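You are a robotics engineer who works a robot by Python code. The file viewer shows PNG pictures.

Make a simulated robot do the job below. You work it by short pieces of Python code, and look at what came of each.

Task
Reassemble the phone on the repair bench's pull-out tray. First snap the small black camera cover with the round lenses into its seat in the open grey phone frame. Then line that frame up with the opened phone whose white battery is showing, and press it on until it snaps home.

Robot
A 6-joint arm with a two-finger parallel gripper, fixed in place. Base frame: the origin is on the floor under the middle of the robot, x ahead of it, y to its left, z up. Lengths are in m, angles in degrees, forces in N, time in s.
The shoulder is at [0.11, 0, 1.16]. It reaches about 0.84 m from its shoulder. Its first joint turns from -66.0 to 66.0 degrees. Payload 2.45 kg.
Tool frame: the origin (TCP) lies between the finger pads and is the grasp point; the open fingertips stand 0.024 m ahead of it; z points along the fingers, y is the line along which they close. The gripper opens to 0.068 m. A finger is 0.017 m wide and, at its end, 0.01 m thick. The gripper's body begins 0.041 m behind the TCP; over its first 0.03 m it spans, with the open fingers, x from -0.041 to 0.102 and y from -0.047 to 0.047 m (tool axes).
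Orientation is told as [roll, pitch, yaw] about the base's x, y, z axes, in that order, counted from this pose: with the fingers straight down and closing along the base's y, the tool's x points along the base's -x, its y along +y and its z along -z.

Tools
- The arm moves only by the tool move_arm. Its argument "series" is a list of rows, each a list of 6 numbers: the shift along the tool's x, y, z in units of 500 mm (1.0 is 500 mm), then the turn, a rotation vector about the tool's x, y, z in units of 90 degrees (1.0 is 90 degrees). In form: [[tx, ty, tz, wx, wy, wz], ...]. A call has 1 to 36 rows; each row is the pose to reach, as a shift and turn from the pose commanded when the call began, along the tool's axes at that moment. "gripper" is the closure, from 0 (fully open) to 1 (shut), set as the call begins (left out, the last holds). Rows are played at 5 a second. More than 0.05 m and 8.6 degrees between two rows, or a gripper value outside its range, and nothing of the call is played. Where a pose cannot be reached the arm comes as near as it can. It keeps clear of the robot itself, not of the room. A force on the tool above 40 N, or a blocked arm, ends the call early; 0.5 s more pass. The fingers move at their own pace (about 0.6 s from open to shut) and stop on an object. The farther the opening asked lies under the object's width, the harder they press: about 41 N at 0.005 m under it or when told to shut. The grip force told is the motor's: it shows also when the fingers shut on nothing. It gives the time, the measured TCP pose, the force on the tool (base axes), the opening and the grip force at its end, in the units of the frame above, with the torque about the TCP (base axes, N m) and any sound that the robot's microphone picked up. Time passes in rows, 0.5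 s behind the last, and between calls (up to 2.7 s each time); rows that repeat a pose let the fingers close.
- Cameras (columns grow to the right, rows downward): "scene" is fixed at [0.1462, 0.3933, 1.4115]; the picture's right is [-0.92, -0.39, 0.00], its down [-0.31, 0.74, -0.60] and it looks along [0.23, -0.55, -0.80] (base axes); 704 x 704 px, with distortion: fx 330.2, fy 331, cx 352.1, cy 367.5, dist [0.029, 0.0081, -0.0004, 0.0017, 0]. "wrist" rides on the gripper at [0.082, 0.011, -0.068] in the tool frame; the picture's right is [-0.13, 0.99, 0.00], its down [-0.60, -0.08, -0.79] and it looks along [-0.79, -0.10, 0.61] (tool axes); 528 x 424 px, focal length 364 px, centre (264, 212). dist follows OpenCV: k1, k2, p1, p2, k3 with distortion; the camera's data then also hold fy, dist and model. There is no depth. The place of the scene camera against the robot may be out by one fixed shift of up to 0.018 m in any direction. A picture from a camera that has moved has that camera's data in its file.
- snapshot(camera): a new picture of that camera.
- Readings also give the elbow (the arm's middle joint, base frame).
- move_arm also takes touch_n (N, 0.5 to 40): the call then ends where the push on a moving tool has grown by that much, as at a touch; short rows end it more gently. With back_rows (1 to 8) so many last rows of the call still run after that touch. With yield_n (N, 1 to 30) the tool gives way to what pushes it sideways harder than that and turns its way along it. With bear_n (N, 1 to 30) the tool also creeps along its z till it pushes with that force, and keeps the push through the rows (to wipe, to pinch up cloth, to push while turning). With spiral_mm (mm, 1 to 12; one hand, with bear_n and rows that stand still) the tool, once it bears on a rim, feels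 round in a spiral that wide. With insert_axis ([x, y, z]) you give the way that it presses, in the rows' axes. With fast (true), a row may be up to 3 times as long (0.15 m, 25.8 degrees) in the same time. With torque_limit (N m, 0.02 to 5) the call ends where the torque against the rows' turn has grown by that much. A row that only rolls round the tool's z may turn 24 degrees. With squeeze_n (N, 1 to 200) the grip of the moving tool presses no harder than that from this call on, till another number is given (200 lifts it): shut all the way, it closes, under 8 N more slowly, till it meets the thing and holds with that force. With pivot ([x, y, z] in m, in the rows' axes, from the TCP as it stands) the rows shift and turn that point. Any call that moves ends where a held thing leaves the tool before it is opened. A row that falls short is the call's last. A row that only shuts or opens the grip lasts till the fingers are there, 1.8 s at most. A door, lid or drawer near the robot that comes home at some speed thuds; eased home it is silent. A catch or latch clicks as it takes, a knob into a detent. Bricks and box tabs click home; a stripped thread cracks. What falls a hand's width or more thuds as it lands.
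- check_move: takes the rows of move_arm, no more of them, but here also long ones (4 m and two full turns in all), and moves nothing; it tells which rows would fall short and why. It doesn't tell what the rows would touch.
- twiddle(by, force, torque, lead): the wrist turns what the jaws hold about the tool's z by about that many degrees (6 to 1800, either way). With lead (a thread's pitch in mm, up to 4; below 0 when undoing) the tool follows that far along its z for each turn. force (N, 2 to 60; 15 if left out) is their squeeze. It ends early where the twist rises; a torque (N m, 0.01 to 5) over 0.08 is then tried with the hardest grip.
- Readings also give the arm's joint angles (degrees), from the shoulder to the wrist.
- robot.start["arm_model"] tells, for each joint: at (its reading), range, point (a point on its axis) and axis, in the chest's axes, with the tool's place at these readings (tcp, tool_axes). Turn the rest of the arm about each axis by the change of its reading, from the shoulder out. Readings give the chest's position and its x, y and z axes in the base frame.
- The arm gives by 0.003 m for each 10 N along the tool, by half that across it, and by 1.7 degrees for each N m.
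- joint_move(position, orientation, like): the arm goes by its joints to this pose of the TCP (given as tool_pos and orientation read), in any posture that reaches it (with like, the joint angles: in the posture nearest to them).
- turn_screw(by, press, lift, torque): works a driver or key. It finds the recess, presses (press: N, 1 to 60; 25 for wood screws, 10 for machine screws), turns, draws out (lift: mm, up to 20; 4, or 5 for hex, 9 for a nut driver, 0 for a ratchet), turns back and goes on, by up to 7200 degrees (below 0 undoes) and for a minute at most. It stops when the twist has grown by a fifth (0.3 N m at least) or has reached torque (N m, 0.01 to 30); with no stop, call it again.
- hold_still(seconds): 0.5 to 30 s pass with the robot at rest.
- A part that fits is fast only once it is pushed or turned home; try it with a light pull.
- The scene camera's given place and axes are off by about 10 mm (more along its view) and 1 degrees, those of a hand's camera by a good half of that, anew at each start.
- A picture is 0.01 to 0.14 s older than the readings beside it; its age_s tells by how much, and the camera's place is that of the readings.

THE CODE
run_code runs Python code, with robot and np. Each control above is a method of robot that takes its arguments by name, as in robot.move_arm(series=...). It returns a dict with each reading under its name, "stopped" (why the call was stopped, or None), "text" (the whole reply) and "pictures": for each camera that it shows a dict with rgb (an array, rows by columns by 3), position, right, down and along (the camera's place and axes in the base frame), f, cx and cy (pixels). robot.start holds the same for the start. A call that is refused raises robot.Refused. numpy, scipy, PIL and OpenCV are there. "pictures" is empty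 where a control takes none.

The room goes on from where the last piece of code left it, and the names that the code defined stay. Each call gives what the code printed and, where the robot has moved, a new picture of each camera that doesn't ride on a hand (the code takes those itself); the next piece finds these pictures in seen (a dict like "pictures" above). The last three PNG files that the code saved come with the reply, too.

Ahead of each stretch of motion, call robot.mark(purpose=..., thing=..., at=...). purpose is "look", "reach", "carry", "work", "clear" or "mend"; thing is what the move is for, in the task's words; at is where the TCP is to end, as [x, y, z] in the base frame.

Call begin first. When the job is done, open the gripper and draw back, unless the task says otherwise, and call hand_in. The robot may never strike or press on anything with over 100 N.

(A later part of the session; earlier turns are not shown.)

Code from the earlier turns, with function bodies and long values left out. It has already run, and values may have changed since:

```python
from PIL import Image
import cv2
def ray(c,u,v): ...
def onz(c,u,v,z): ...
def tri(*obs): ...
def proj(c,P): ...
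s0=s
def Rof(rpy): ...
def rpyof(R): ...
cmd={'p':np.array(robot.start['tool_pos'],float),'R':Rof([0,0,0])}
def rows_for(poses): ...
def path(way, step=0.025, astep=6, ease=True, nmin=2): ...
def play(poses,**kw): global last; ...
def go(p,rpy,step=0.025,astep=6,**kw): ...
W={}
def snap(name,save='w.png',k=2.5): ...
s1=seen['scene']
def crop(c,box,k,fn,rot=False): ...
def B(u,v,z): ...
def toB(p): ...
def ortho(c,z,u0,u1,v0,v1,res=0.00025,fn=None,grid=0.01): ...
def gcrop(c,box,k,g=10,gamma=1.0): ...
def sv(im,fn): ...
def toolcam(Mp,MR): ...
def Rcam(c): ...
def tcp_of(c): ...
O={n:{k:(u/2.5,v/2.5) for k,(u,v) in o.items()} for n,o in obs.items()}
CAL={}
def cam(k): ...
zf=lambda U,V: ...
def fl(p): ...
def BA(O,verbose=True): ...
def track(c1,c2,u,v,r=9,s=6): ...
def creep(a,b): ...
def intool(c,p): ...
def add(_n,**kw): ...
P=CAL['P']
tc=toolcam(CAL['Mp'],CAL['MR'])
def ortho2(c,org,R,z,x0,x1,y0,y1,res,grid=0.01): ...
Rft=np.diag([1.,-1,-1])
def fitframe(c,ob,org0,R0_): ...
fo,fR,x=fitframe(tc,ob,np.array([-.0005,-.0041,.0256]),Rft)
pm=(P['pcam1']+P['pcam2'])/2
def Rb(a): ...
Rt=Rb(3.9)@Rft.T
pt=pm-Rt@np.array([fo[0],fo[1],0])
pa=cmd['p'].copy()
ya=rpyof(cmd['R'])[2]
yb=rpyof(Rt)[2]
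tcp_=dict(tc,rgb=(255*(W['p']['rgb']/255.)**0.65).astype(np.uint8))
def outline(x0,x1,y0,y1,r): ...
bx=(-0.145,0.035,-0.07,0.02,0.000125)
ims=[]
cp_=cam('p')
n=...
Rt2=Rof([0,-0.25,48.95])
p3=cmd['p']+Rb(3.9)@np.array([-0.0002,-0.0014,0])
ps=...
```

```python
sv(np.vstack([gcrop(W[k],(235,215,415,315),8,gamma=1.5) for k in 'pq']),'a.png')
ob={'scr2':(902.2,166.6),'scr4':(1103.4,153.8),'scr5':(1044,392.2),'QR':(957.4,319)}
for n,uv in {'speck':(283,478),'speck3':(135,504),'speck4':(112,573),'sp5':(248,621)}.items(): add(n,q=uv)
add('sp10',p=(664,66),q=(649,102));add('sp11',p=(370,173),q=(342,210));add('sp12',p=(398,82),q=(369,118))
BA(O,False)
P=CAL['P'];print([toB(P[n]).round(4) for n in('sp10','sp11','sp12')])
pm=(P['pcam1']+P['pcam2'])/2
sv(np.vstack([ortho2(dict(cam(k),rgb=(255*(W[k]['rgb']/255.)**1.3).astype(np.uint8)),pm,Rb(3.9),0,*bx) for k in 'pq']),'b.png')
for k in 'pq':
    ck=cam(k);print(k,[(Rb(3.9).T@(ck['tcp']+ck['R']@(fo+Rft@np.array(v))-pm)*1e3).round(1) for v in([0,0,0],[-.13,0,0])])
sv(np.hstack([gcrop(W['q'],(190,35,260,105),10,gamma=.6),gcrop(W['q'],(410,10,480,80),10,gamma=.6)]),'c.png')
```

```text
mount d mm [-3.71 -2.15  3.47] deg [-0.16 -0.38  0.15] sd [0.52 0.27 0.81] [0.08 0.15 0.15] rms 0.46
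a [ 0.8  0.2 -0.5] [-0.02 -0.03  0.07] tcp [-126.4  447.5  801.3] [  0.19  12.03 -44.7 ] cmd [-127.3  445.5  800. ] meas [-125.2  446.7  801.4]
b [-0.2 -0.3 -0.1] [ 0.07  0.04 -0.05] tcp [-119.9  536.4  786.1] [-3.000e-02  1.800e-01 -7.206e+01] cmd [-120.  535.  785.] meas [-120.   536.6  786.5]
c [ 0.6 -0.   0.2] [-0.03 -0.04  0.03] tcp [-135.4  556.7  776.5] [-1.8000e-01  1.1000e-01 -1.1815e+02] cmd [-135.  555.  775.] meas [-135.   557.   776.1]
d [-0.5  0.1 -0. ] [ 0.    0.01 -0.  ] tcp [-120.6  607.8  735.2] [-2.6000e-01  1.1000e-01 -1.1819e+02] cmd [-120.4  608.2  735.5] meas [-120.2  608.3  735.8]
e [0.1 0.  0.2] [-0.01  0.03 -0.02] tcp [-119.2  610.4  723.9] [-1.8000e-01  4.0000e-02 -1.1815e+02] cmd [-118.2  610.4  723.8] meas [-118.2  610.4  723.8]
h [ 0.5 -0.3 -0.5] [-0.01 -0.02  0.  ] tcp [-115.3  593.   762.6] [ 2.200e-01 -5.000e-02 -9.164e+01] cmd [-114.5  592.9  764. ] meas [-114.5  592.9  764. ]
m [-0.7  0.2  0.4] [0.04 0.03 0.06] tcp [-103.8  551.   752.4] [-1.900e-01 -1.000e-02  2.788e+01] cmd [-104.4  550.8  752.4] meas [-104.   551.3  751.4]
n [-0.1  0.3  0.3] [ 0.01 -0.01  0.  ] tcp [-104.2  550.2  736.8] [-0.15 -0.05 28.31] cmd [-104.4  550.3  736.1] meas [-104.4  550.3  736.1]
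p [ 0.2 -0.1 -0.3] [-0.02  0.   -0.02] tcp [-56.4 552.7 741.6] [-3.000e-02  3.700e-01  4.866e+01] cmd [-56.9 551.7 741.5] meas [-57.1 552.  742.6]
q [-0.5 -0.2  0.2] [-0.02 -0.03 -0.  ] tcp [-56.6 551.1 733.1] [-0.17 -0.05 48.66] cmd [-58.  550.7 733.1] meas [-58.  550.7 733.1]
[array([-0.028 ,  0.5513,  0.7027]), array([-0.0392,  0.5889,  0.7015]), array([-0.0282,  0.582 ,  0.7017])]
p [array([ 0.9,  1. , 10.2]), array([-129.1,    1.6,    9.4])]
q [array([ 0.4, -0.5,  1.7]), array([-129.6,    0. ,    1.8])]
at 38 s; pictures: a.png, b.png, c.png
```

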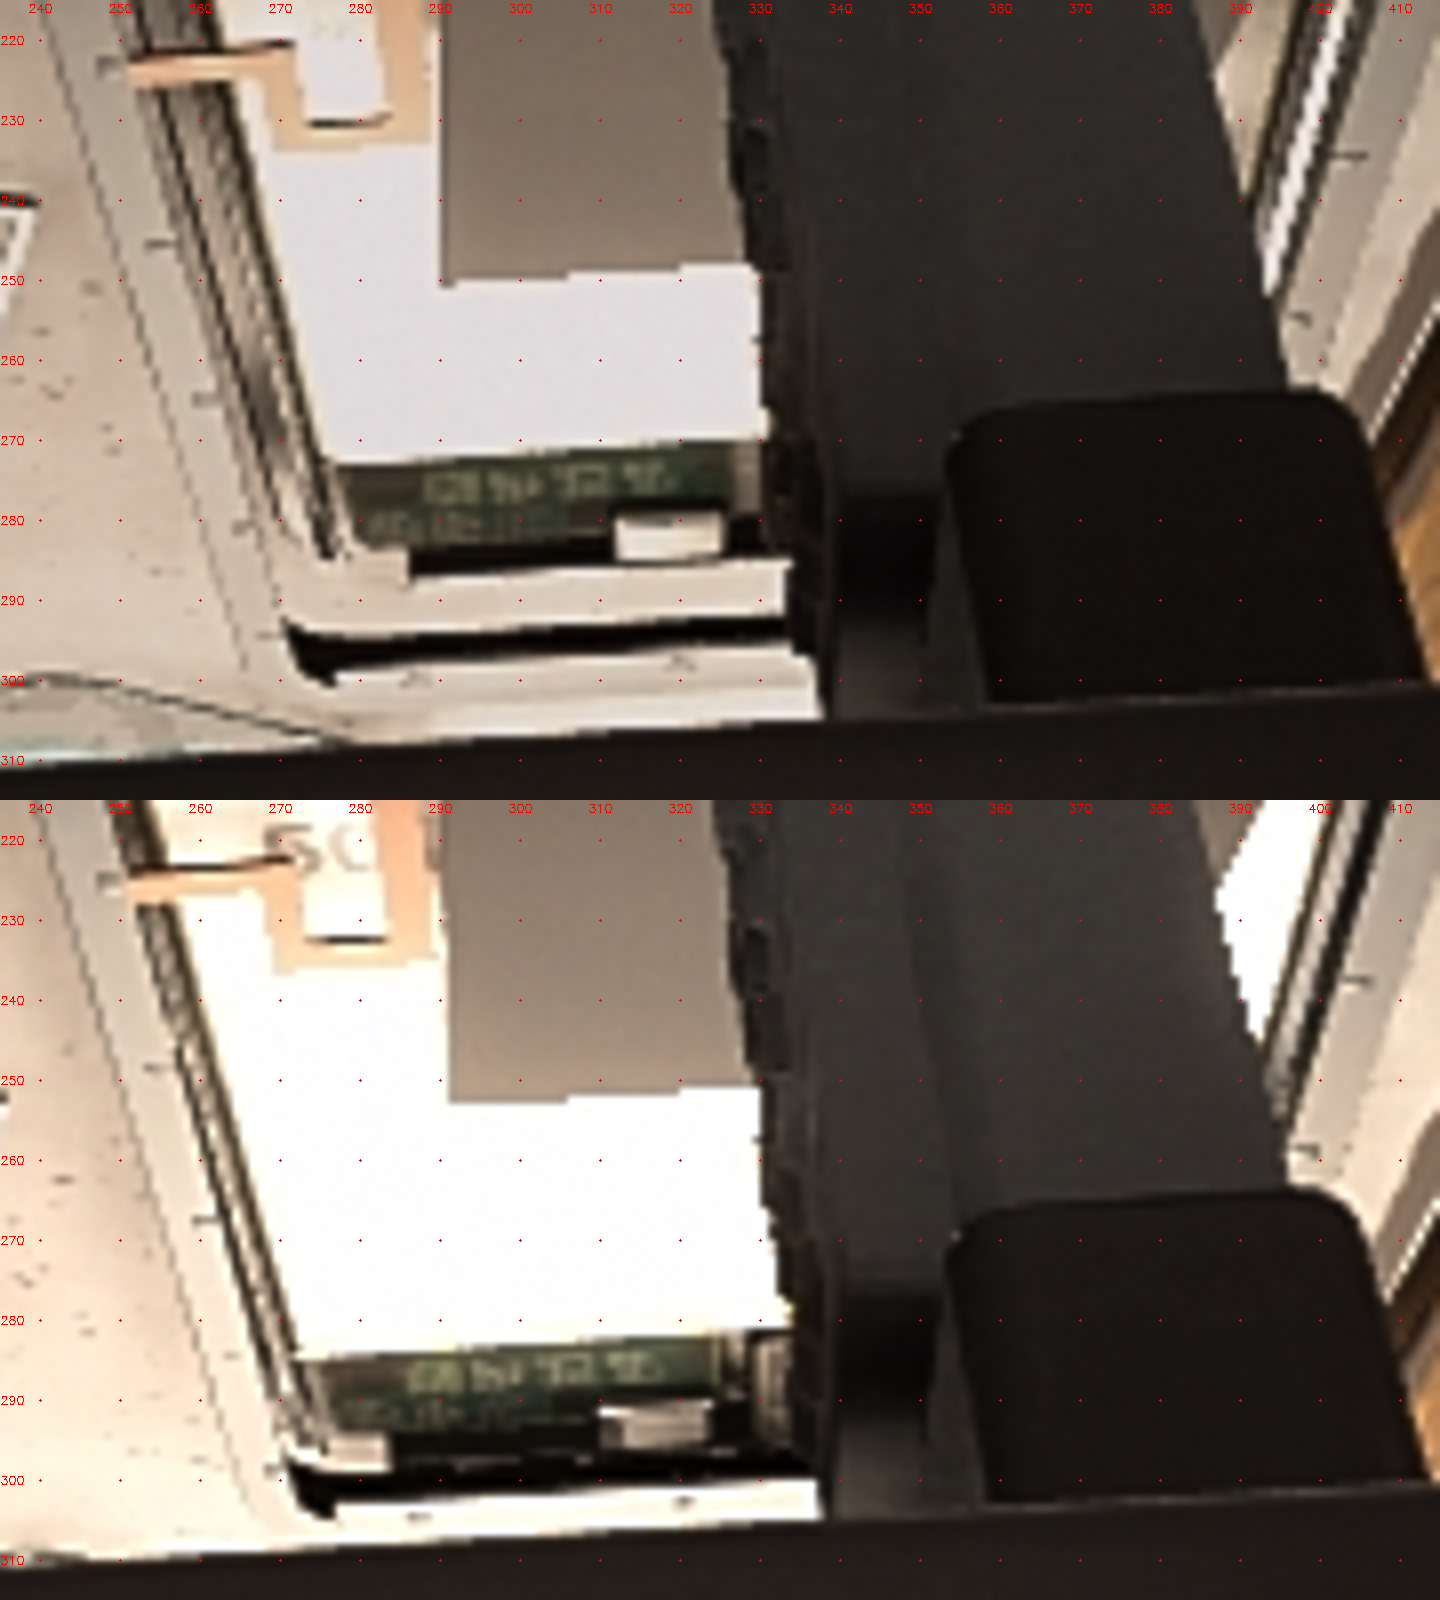

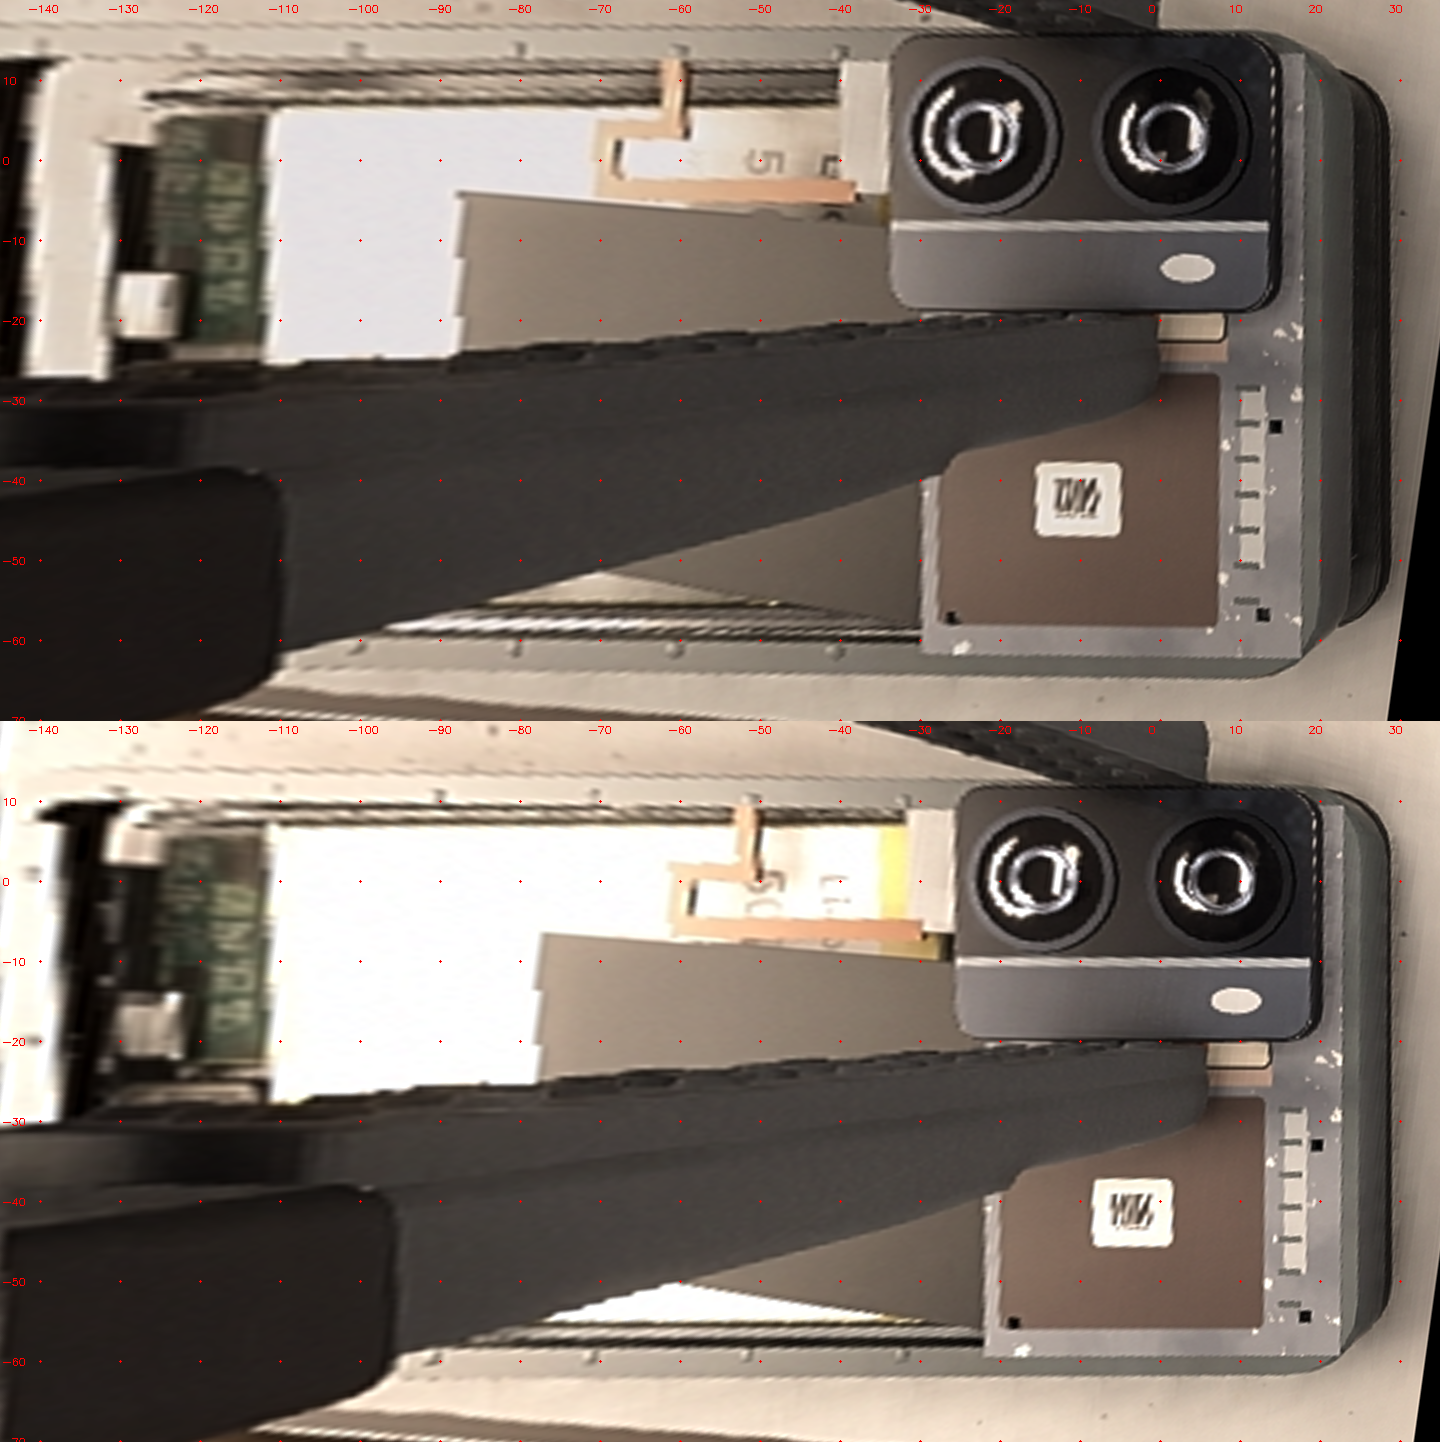

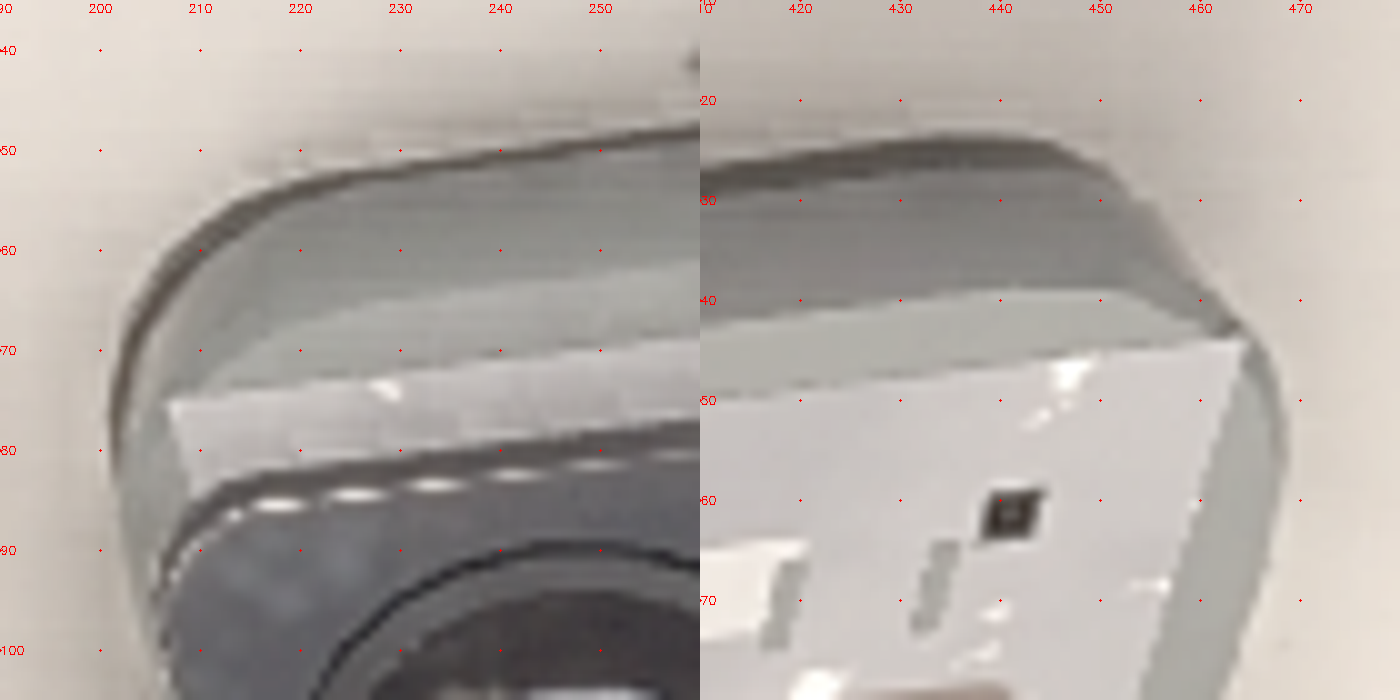

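```python
cmd['p']=np.array([p3[0],p3[1],0.7330]);cmd['R']=Rt2
tip0=cmd['p']+Rt2@np.array([0,0,0.025])
robot.mark(purpose='work',thing='grey phone frame',at=fl(cmd['p']))
ps=[]
for f_,pit in((0.4,-0.25),(0.8,-0.1),(1,0.3),(1,0.7),(1,1.1),(1,1.4)):
    R=Rof([0,pit,48.95+0.1*f_]);tip=tip0+Rb(3.9)@np.array([-0.0013,0.0004,0])*f_
    ps.append((tip-R@np.array([0,0,0.025]),R))
r=play(ps);r_=snap('r')
TR=[(743,262,12),(901,170,6),(1103,157,6),(1041,392,5),(956,320,14),(700,575,8),(690,742,7)]
print([track(W['p'],W['q'],u/2.5,v/2.5,r,10) for u,v,r in TR])
print([track(W['p'],W['r'],u/2.5,v/2.5,r,10) for u,v,r in TR])
sv(np.vstack([gcrop(W[k],(235,215,415,315),8,gamma=1.5) for k in 'qr']),'a.png')
```

```text
t: 39.7
tool_pos: [0.431, -0.3476, 0.7335]
orientation: [0.0, 1.4, 49.2]
contact_force: [0.3, -0.3, -0.4]
ft_torque: [0.06, -0.03, -0.04]
finger_gap: 0.0302
grasp_force: 10.3
joint angles: [46.7, 74.9, 0.0, 82.1, -3.9, 22.9, -92.2]
elbow: [0.3246, -0.2268, 1.2155]
joints allow a turn about the tool's z of: [260.0, -80.0]
chest position: [0.1101, -0.0009, 1.1596]
chest axes: [[1.0, 0.0, 0.0], [0.0, 1.0, 0.0], [0.0, 0.0, 1.0]]
heard: snap
cmd [ 0.431  -0.3476  0.733 ] [ 0.   1.4 49.1]
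[(0.0, -0.5, 0.99), (-0.125, -0.75, 0.98), (-0.25, -0.5, 0.97), (0.375, 0.875, 0.95), (0.375, 0.0, 0.85), (0.875, 2.0, 0.92), (0.0, 4.375, 0.91)]
[(-0.125, -0.75, 0.99), (-0.25, -1.0, 0.99), (-0.625, -1.0, 0.97), (0.25, 0.75, 0.96), (0.25, 0.0, 0.95), (-0.125, 2.75, 0.8), (4.25, 4.375, 0.6)]
at 40 s; pictures: scene, w.png, a.png
```

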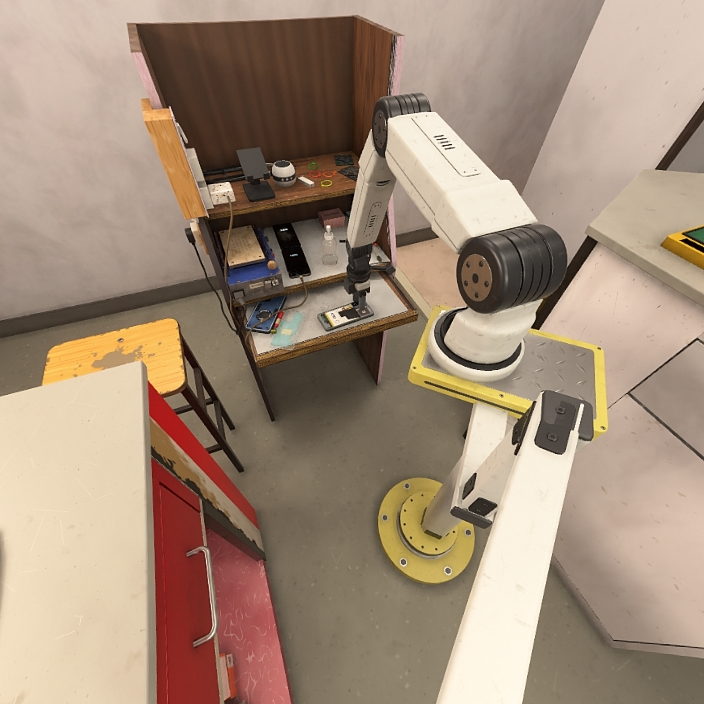

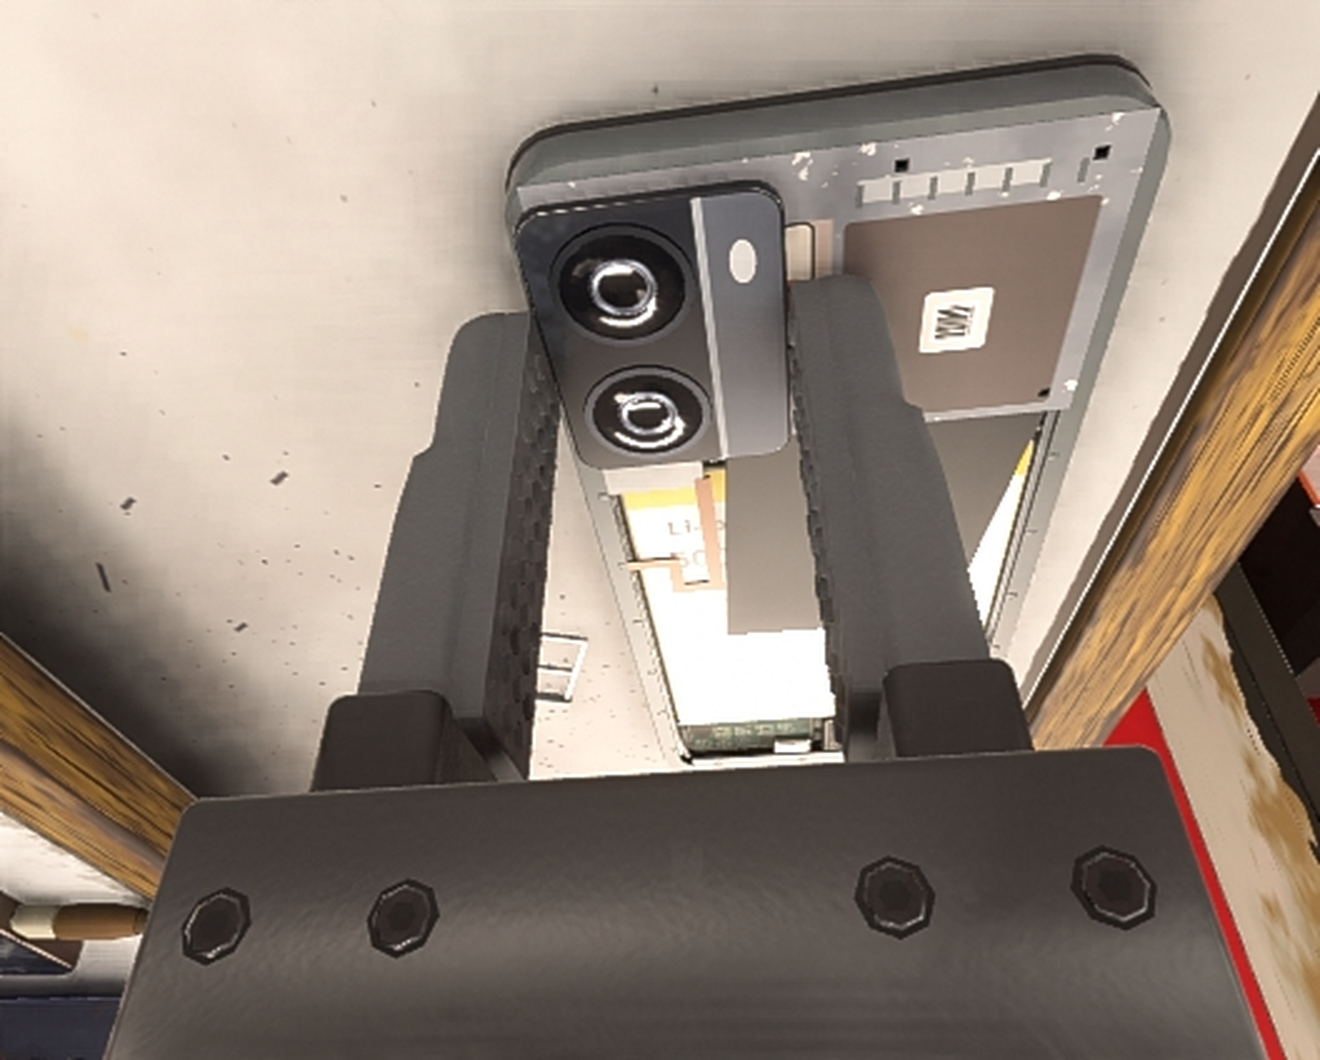

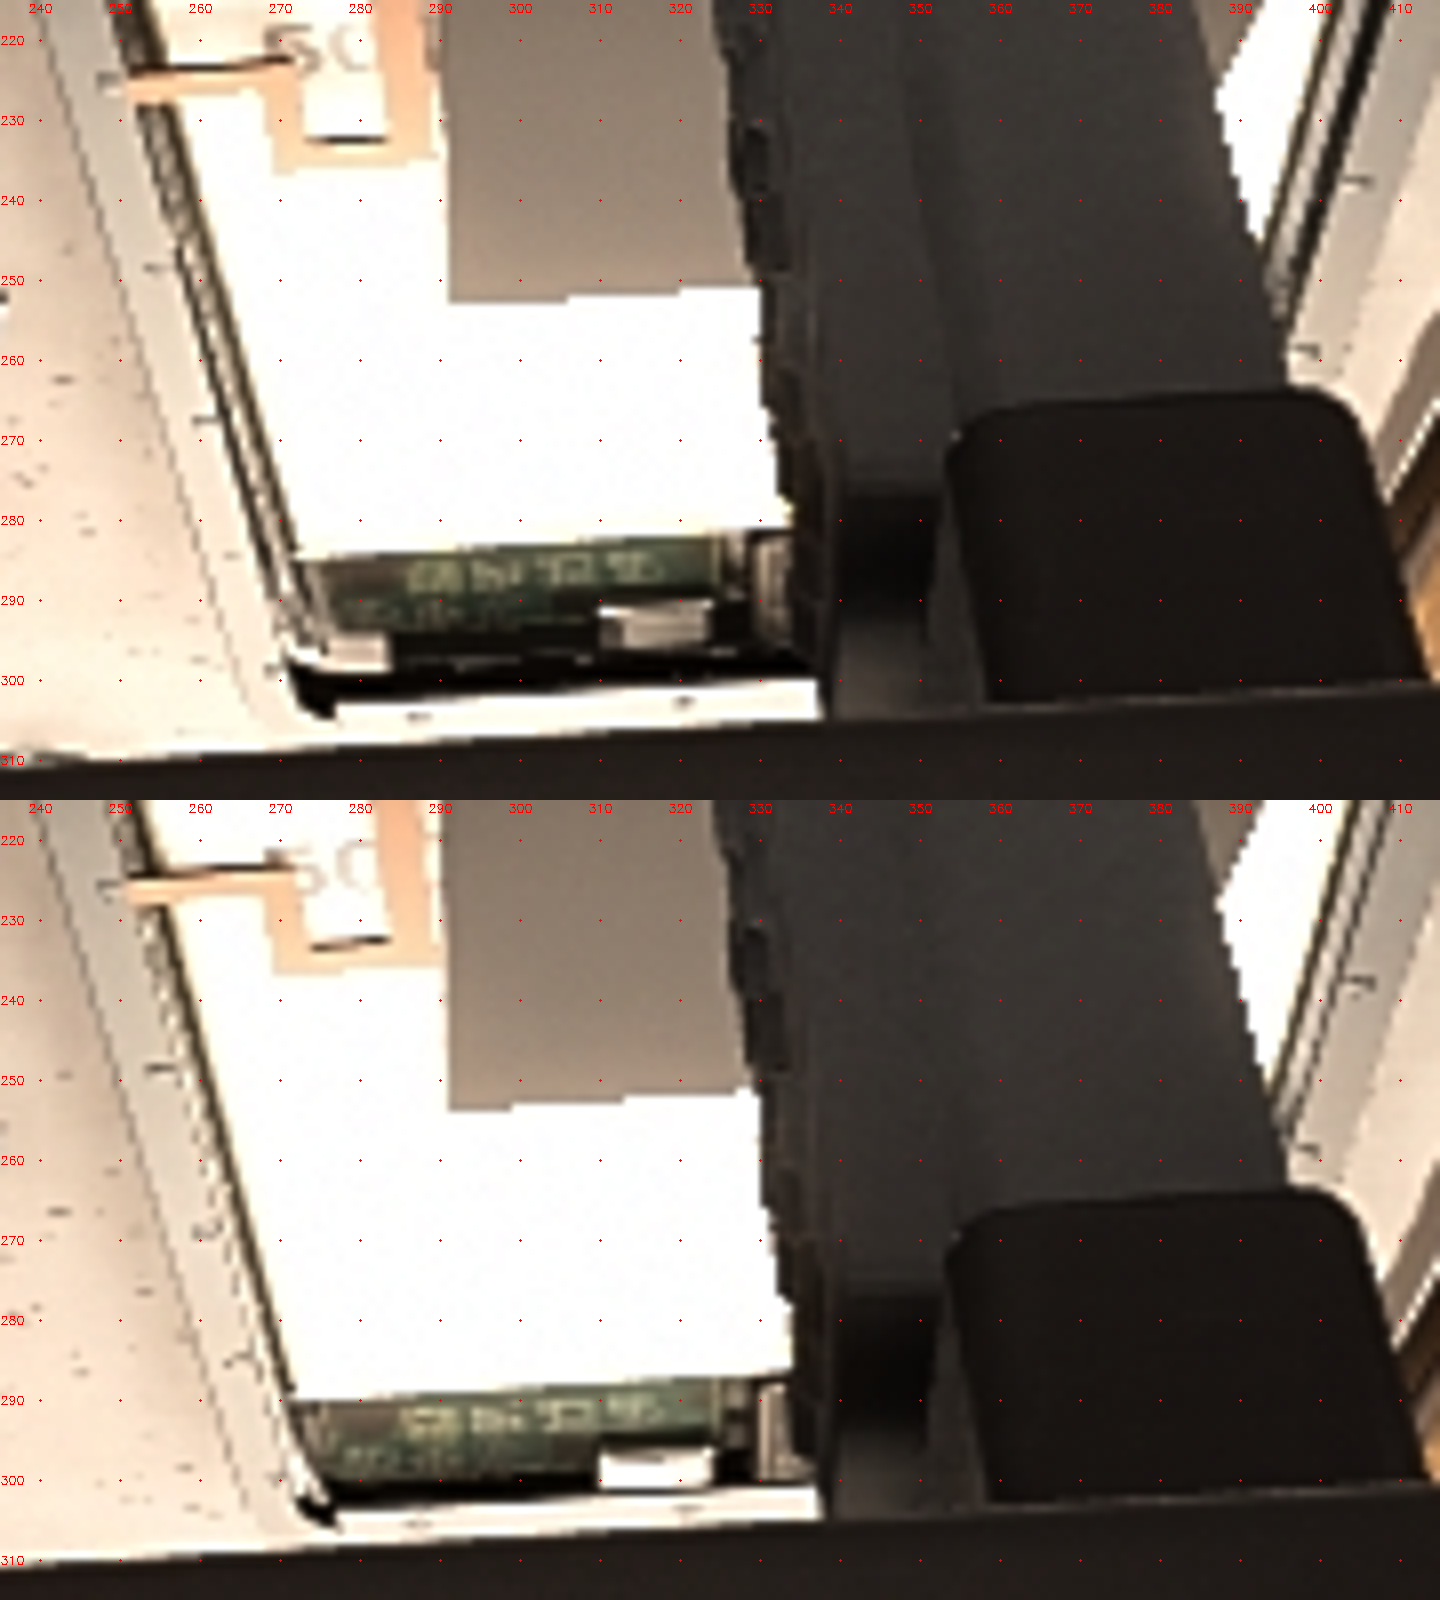

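```python
pa=cmd['p'].copy();Rp=cmd['R'].copy()
robot.mark(purpose='work',thing='grey phone frame',at=fl(pa))
play([(pa-[0,0,z],Rp) for z in (0.001,0.0025,0.004)]);s_=snap('s',None)
robot.mark(purpose='work',thing='grey phone frame',at=fl(pa+[0,0,0.002]))
play([(pa+[0,0,z],Rp) for z in (-0.002,0,0.001,0.002)]);t_=snap('t')
TR2=[(743,262,12),(901,166,6),(1103,153,6),(956,320,14),(790,745,9),(680,530,7),(1110,66,8),(280,478,7),(103,577,9)]
for k in 'st': print([track(W['r'],W[k],u/2.5,v/2.5,r,10) for u,v,r in TR2])
```

```text
t: 40.4
tool_pos: [0.431, -0.3476, 0.7331]
orientation: [0.1, 1.5, 49.0]
contact_force: [-2.2, 1.6, 8.6]
ft_torque: [0.09, 0.04, 0.0]
finger_gap: 0.0302
grasp_force: 10.5
joint angles: [46.7, 75.0, 0.0, 81.9, -3.7, 23.0, -92.4]
elbow: [0.3261, -0.2287, 1.2159]
joints allow a turn about the tool's z of: [260.0, -80.0]
chest position: [0.11, -0.0008, 1.1596]
chest axes: [[1.0, 0.0, 0.0001], [0.0, 1.0, -0.0001], [-0.0001, 0.0001, 1.0]]
cmd [ 0.431  -0.3476  0.729 ] [ 0.   1.4 49.1]
t: 41.5
tool_pos: [0.4309, -0.3494, 0.7345]
orientation: [0.1, 1.6, 49.1]
contact_force: [-0.1, 0.1, -1.3]
ft_torque: [-0.11, 0.02, 0.0]
finger_gap: 0.0302
grasp_force: 10.1
joint angles: [46.7, 74.6, 0.0, 82.4, -4.2, 22.9, -91.8]
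elbow: [0.3253, -0.2274, 1.2141]
joints allow a turn about the tool's z of: [260.0, -80.0]
chest position: [0.1101, -0.0009, 1.1596]
chest axes: [[1.0, 0.0, 0.0], [0.0, 1.0, 0.0], [0.0, 0.0, 1.0]]
cmd [ 0.431  -0.3476  0.735 ] [ 0.   1.4 49.1]
[(0.0, 0.0, 1.0), (0.0, -0.125, 1.0), (0.0, -0.125, 0.99), (0.0, 0.0, 1.0), (0.25, 0.25, 0.94), (0.0, 0.0, 0.92), (0.25, 0.125, 0.99), (-0.25, 0.75, 0.99), (-0.375, 0.75, 0.99)]
[(0.0, 0.0, 1.0), (0.0, 0.125, 1.0), (0.0, 0.0, 1.0), (-0.375, 0.0, 0.93), (-0.125, -1.75, 0.84), (0.0, -0.875, 0.9), (-0.125, -0.125, 0.99), (0.0, -2.375, 0.99), (0.5, -2.0, 0.98)]
at 42 s; pictures: scene, w.png
```

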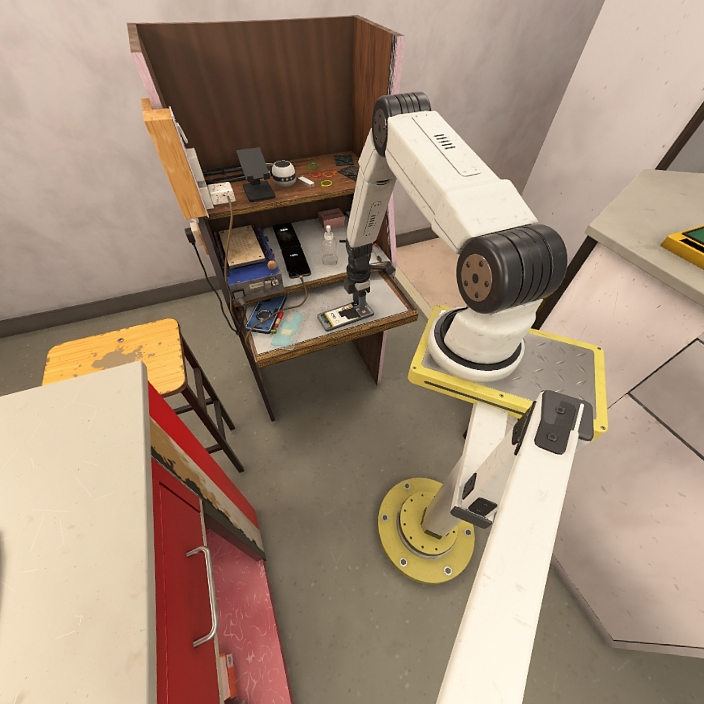

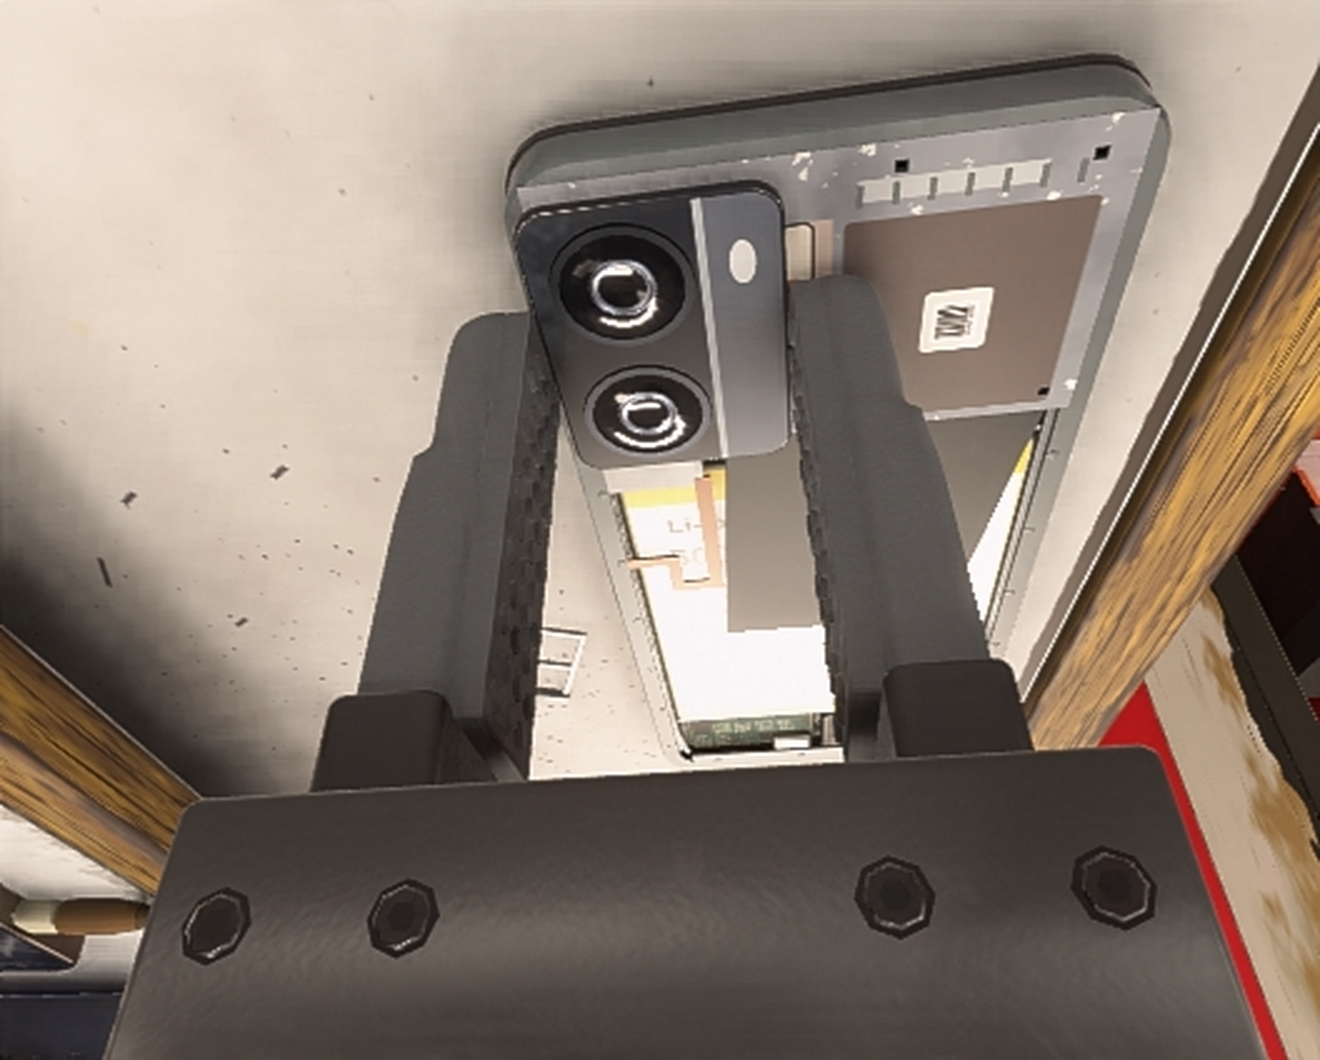

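```python
robot.mark(purpose='carry',thing='reassembled phone',at=fl(pa))
play([(pa+[0,0,z],Rp) for z in (0.001,-0.0002)])
E=B(-0.06,0.505,0.815)
robot.mark(purpose='clear',thing='reassembled phone',at=fl(E))
p0=cmd['p'].copy()
ps=[(p0,Rp),(p0,Rp),(p0+[0,0,0.0003],Rp),(p0+[0,0,0.002],Rp)]+path([(p0+[0,0,0.025],Rp),(E,Rof([0,8,42]))],0.018)
play(ps,gripper=0)
u_c=snap('u')
sv(ortho2(cam('u'),pm,Rb(3.9),0.002,-0.15,0.04,-0.075,0.03,0.000135),'a.png')
```

```text
t: 42.3
tool_pos: [0.4308, -0.3486, 0.7321]
orientation: [0.0, 1.5, 49.0]
contact_force: [-0.3, 0.9, 1.3]
ft_torque: [0.05, -0.01, 0.0]
finger_gap: 0.0302
grasp_force: 10.0
joint angles: [46.7, 75.0, 0.0, 82.1, -3.8, 22.9, -92.2]
elbow: [0.3261, -0.2279, 1.2119]
joints allow a turn about the tool's z of: [260.0, -80.0]
chest position: [0.1101, -0.0009, 1.1596]
chest axes: [[1.0, 0.0, 0.0], [0.0, 1.0, 0.0], [0.0, 0.0, 1.0]]
cmd [ 0.431  -0.3476  0.7328] [ 0.   1.4 49.1]
t: 45.4
tool_pos: [0.3998, -0.3147, 0.8154]
orientation: [-0.2, 8.1, 41.9]
contact_force: [0.5, 0.1, -0.2]
ft_torque: [-0.02, 0.0, 0.01]
finger_gap: 0.0679
grasp_force: 0.1
joint angles: [44.1, 58.1, 0.0, 101.9, -22.1, 21.8, -65.4]
elbow: [0.314, -0.2008, 1.3026]
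joints allow a turn about the tool's z of: [240.0, -100.0]
chest position: [0.1101, -0.0009, 1.1596]
chest axes: [[1.0, 0.0, 0.0], [0.0, 1.0, 0.0], [0.0, 0.0, 1.0]]
cmd [ 0.3995 -0.3147  0.815 ] [ 0.  8. 42.]
at 45 s; pictures: scene, w.png, a.png
```

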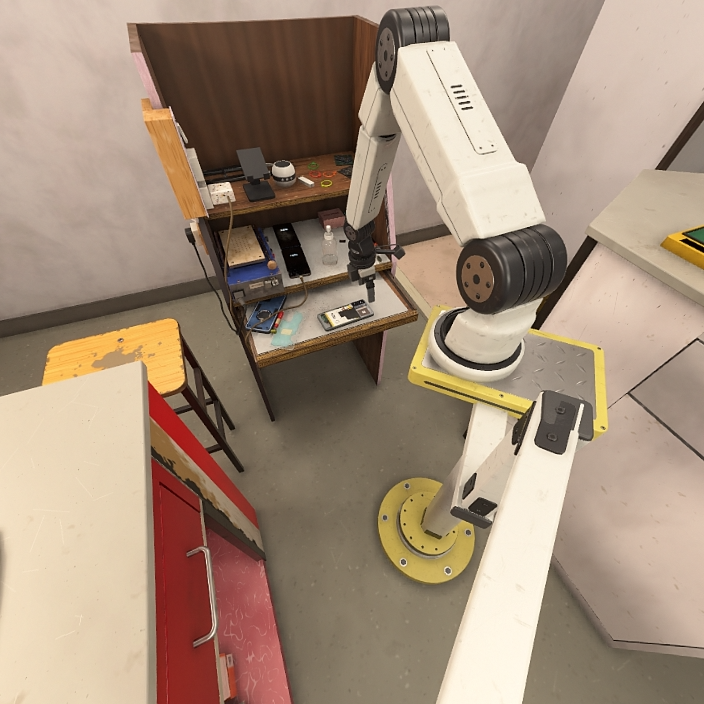

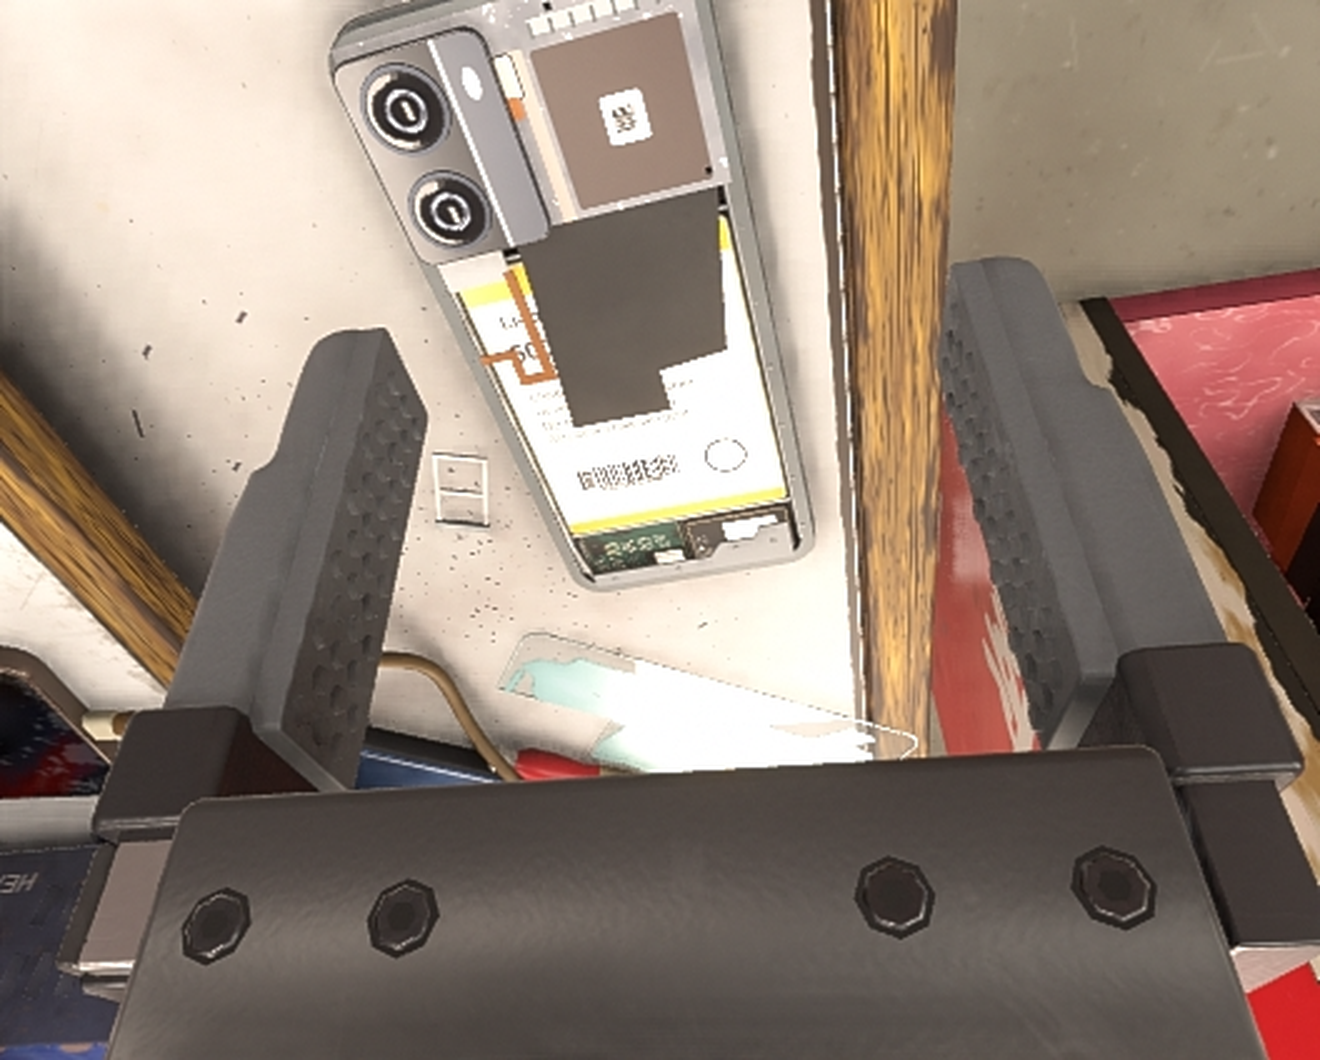

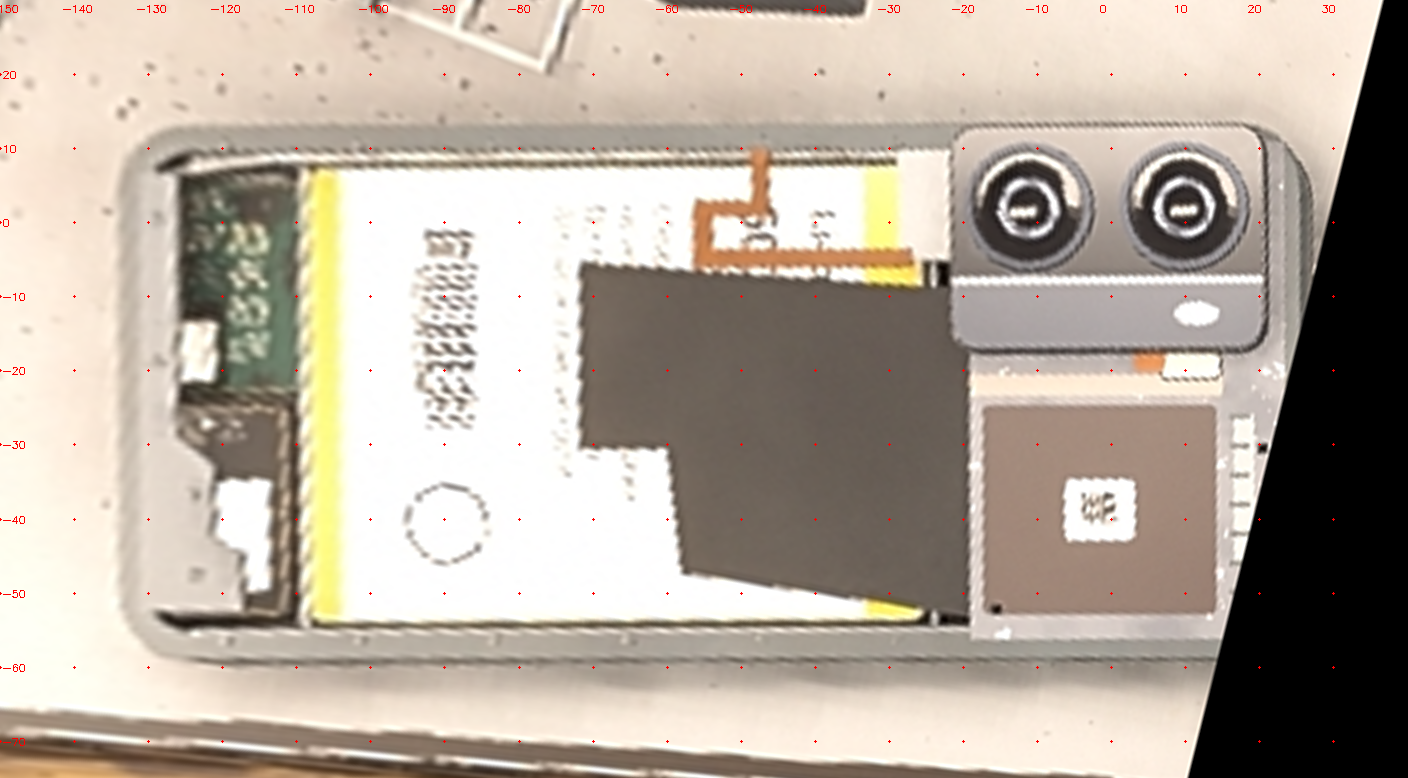

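```python
sv(np.hstack([np.array(Image.fromarray(x['rgb']).crop((215,195,425,375)).resize((630,540),Image.BICUBIC)) for x in (s0,s1,seen['scene'])]),'a.png')
```

```text
at 45 s; pictures: a.png
```

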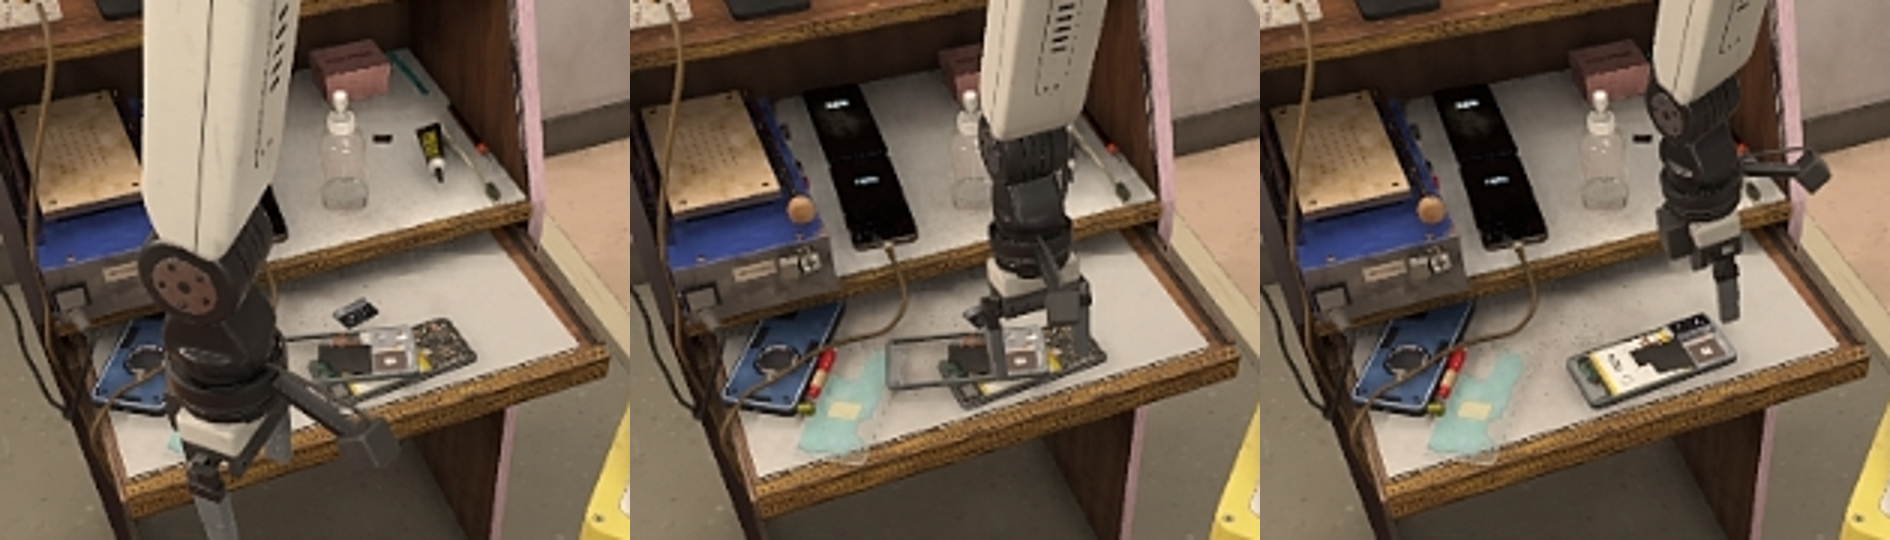

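Request:
hand_in()

```text
Handed in.
```

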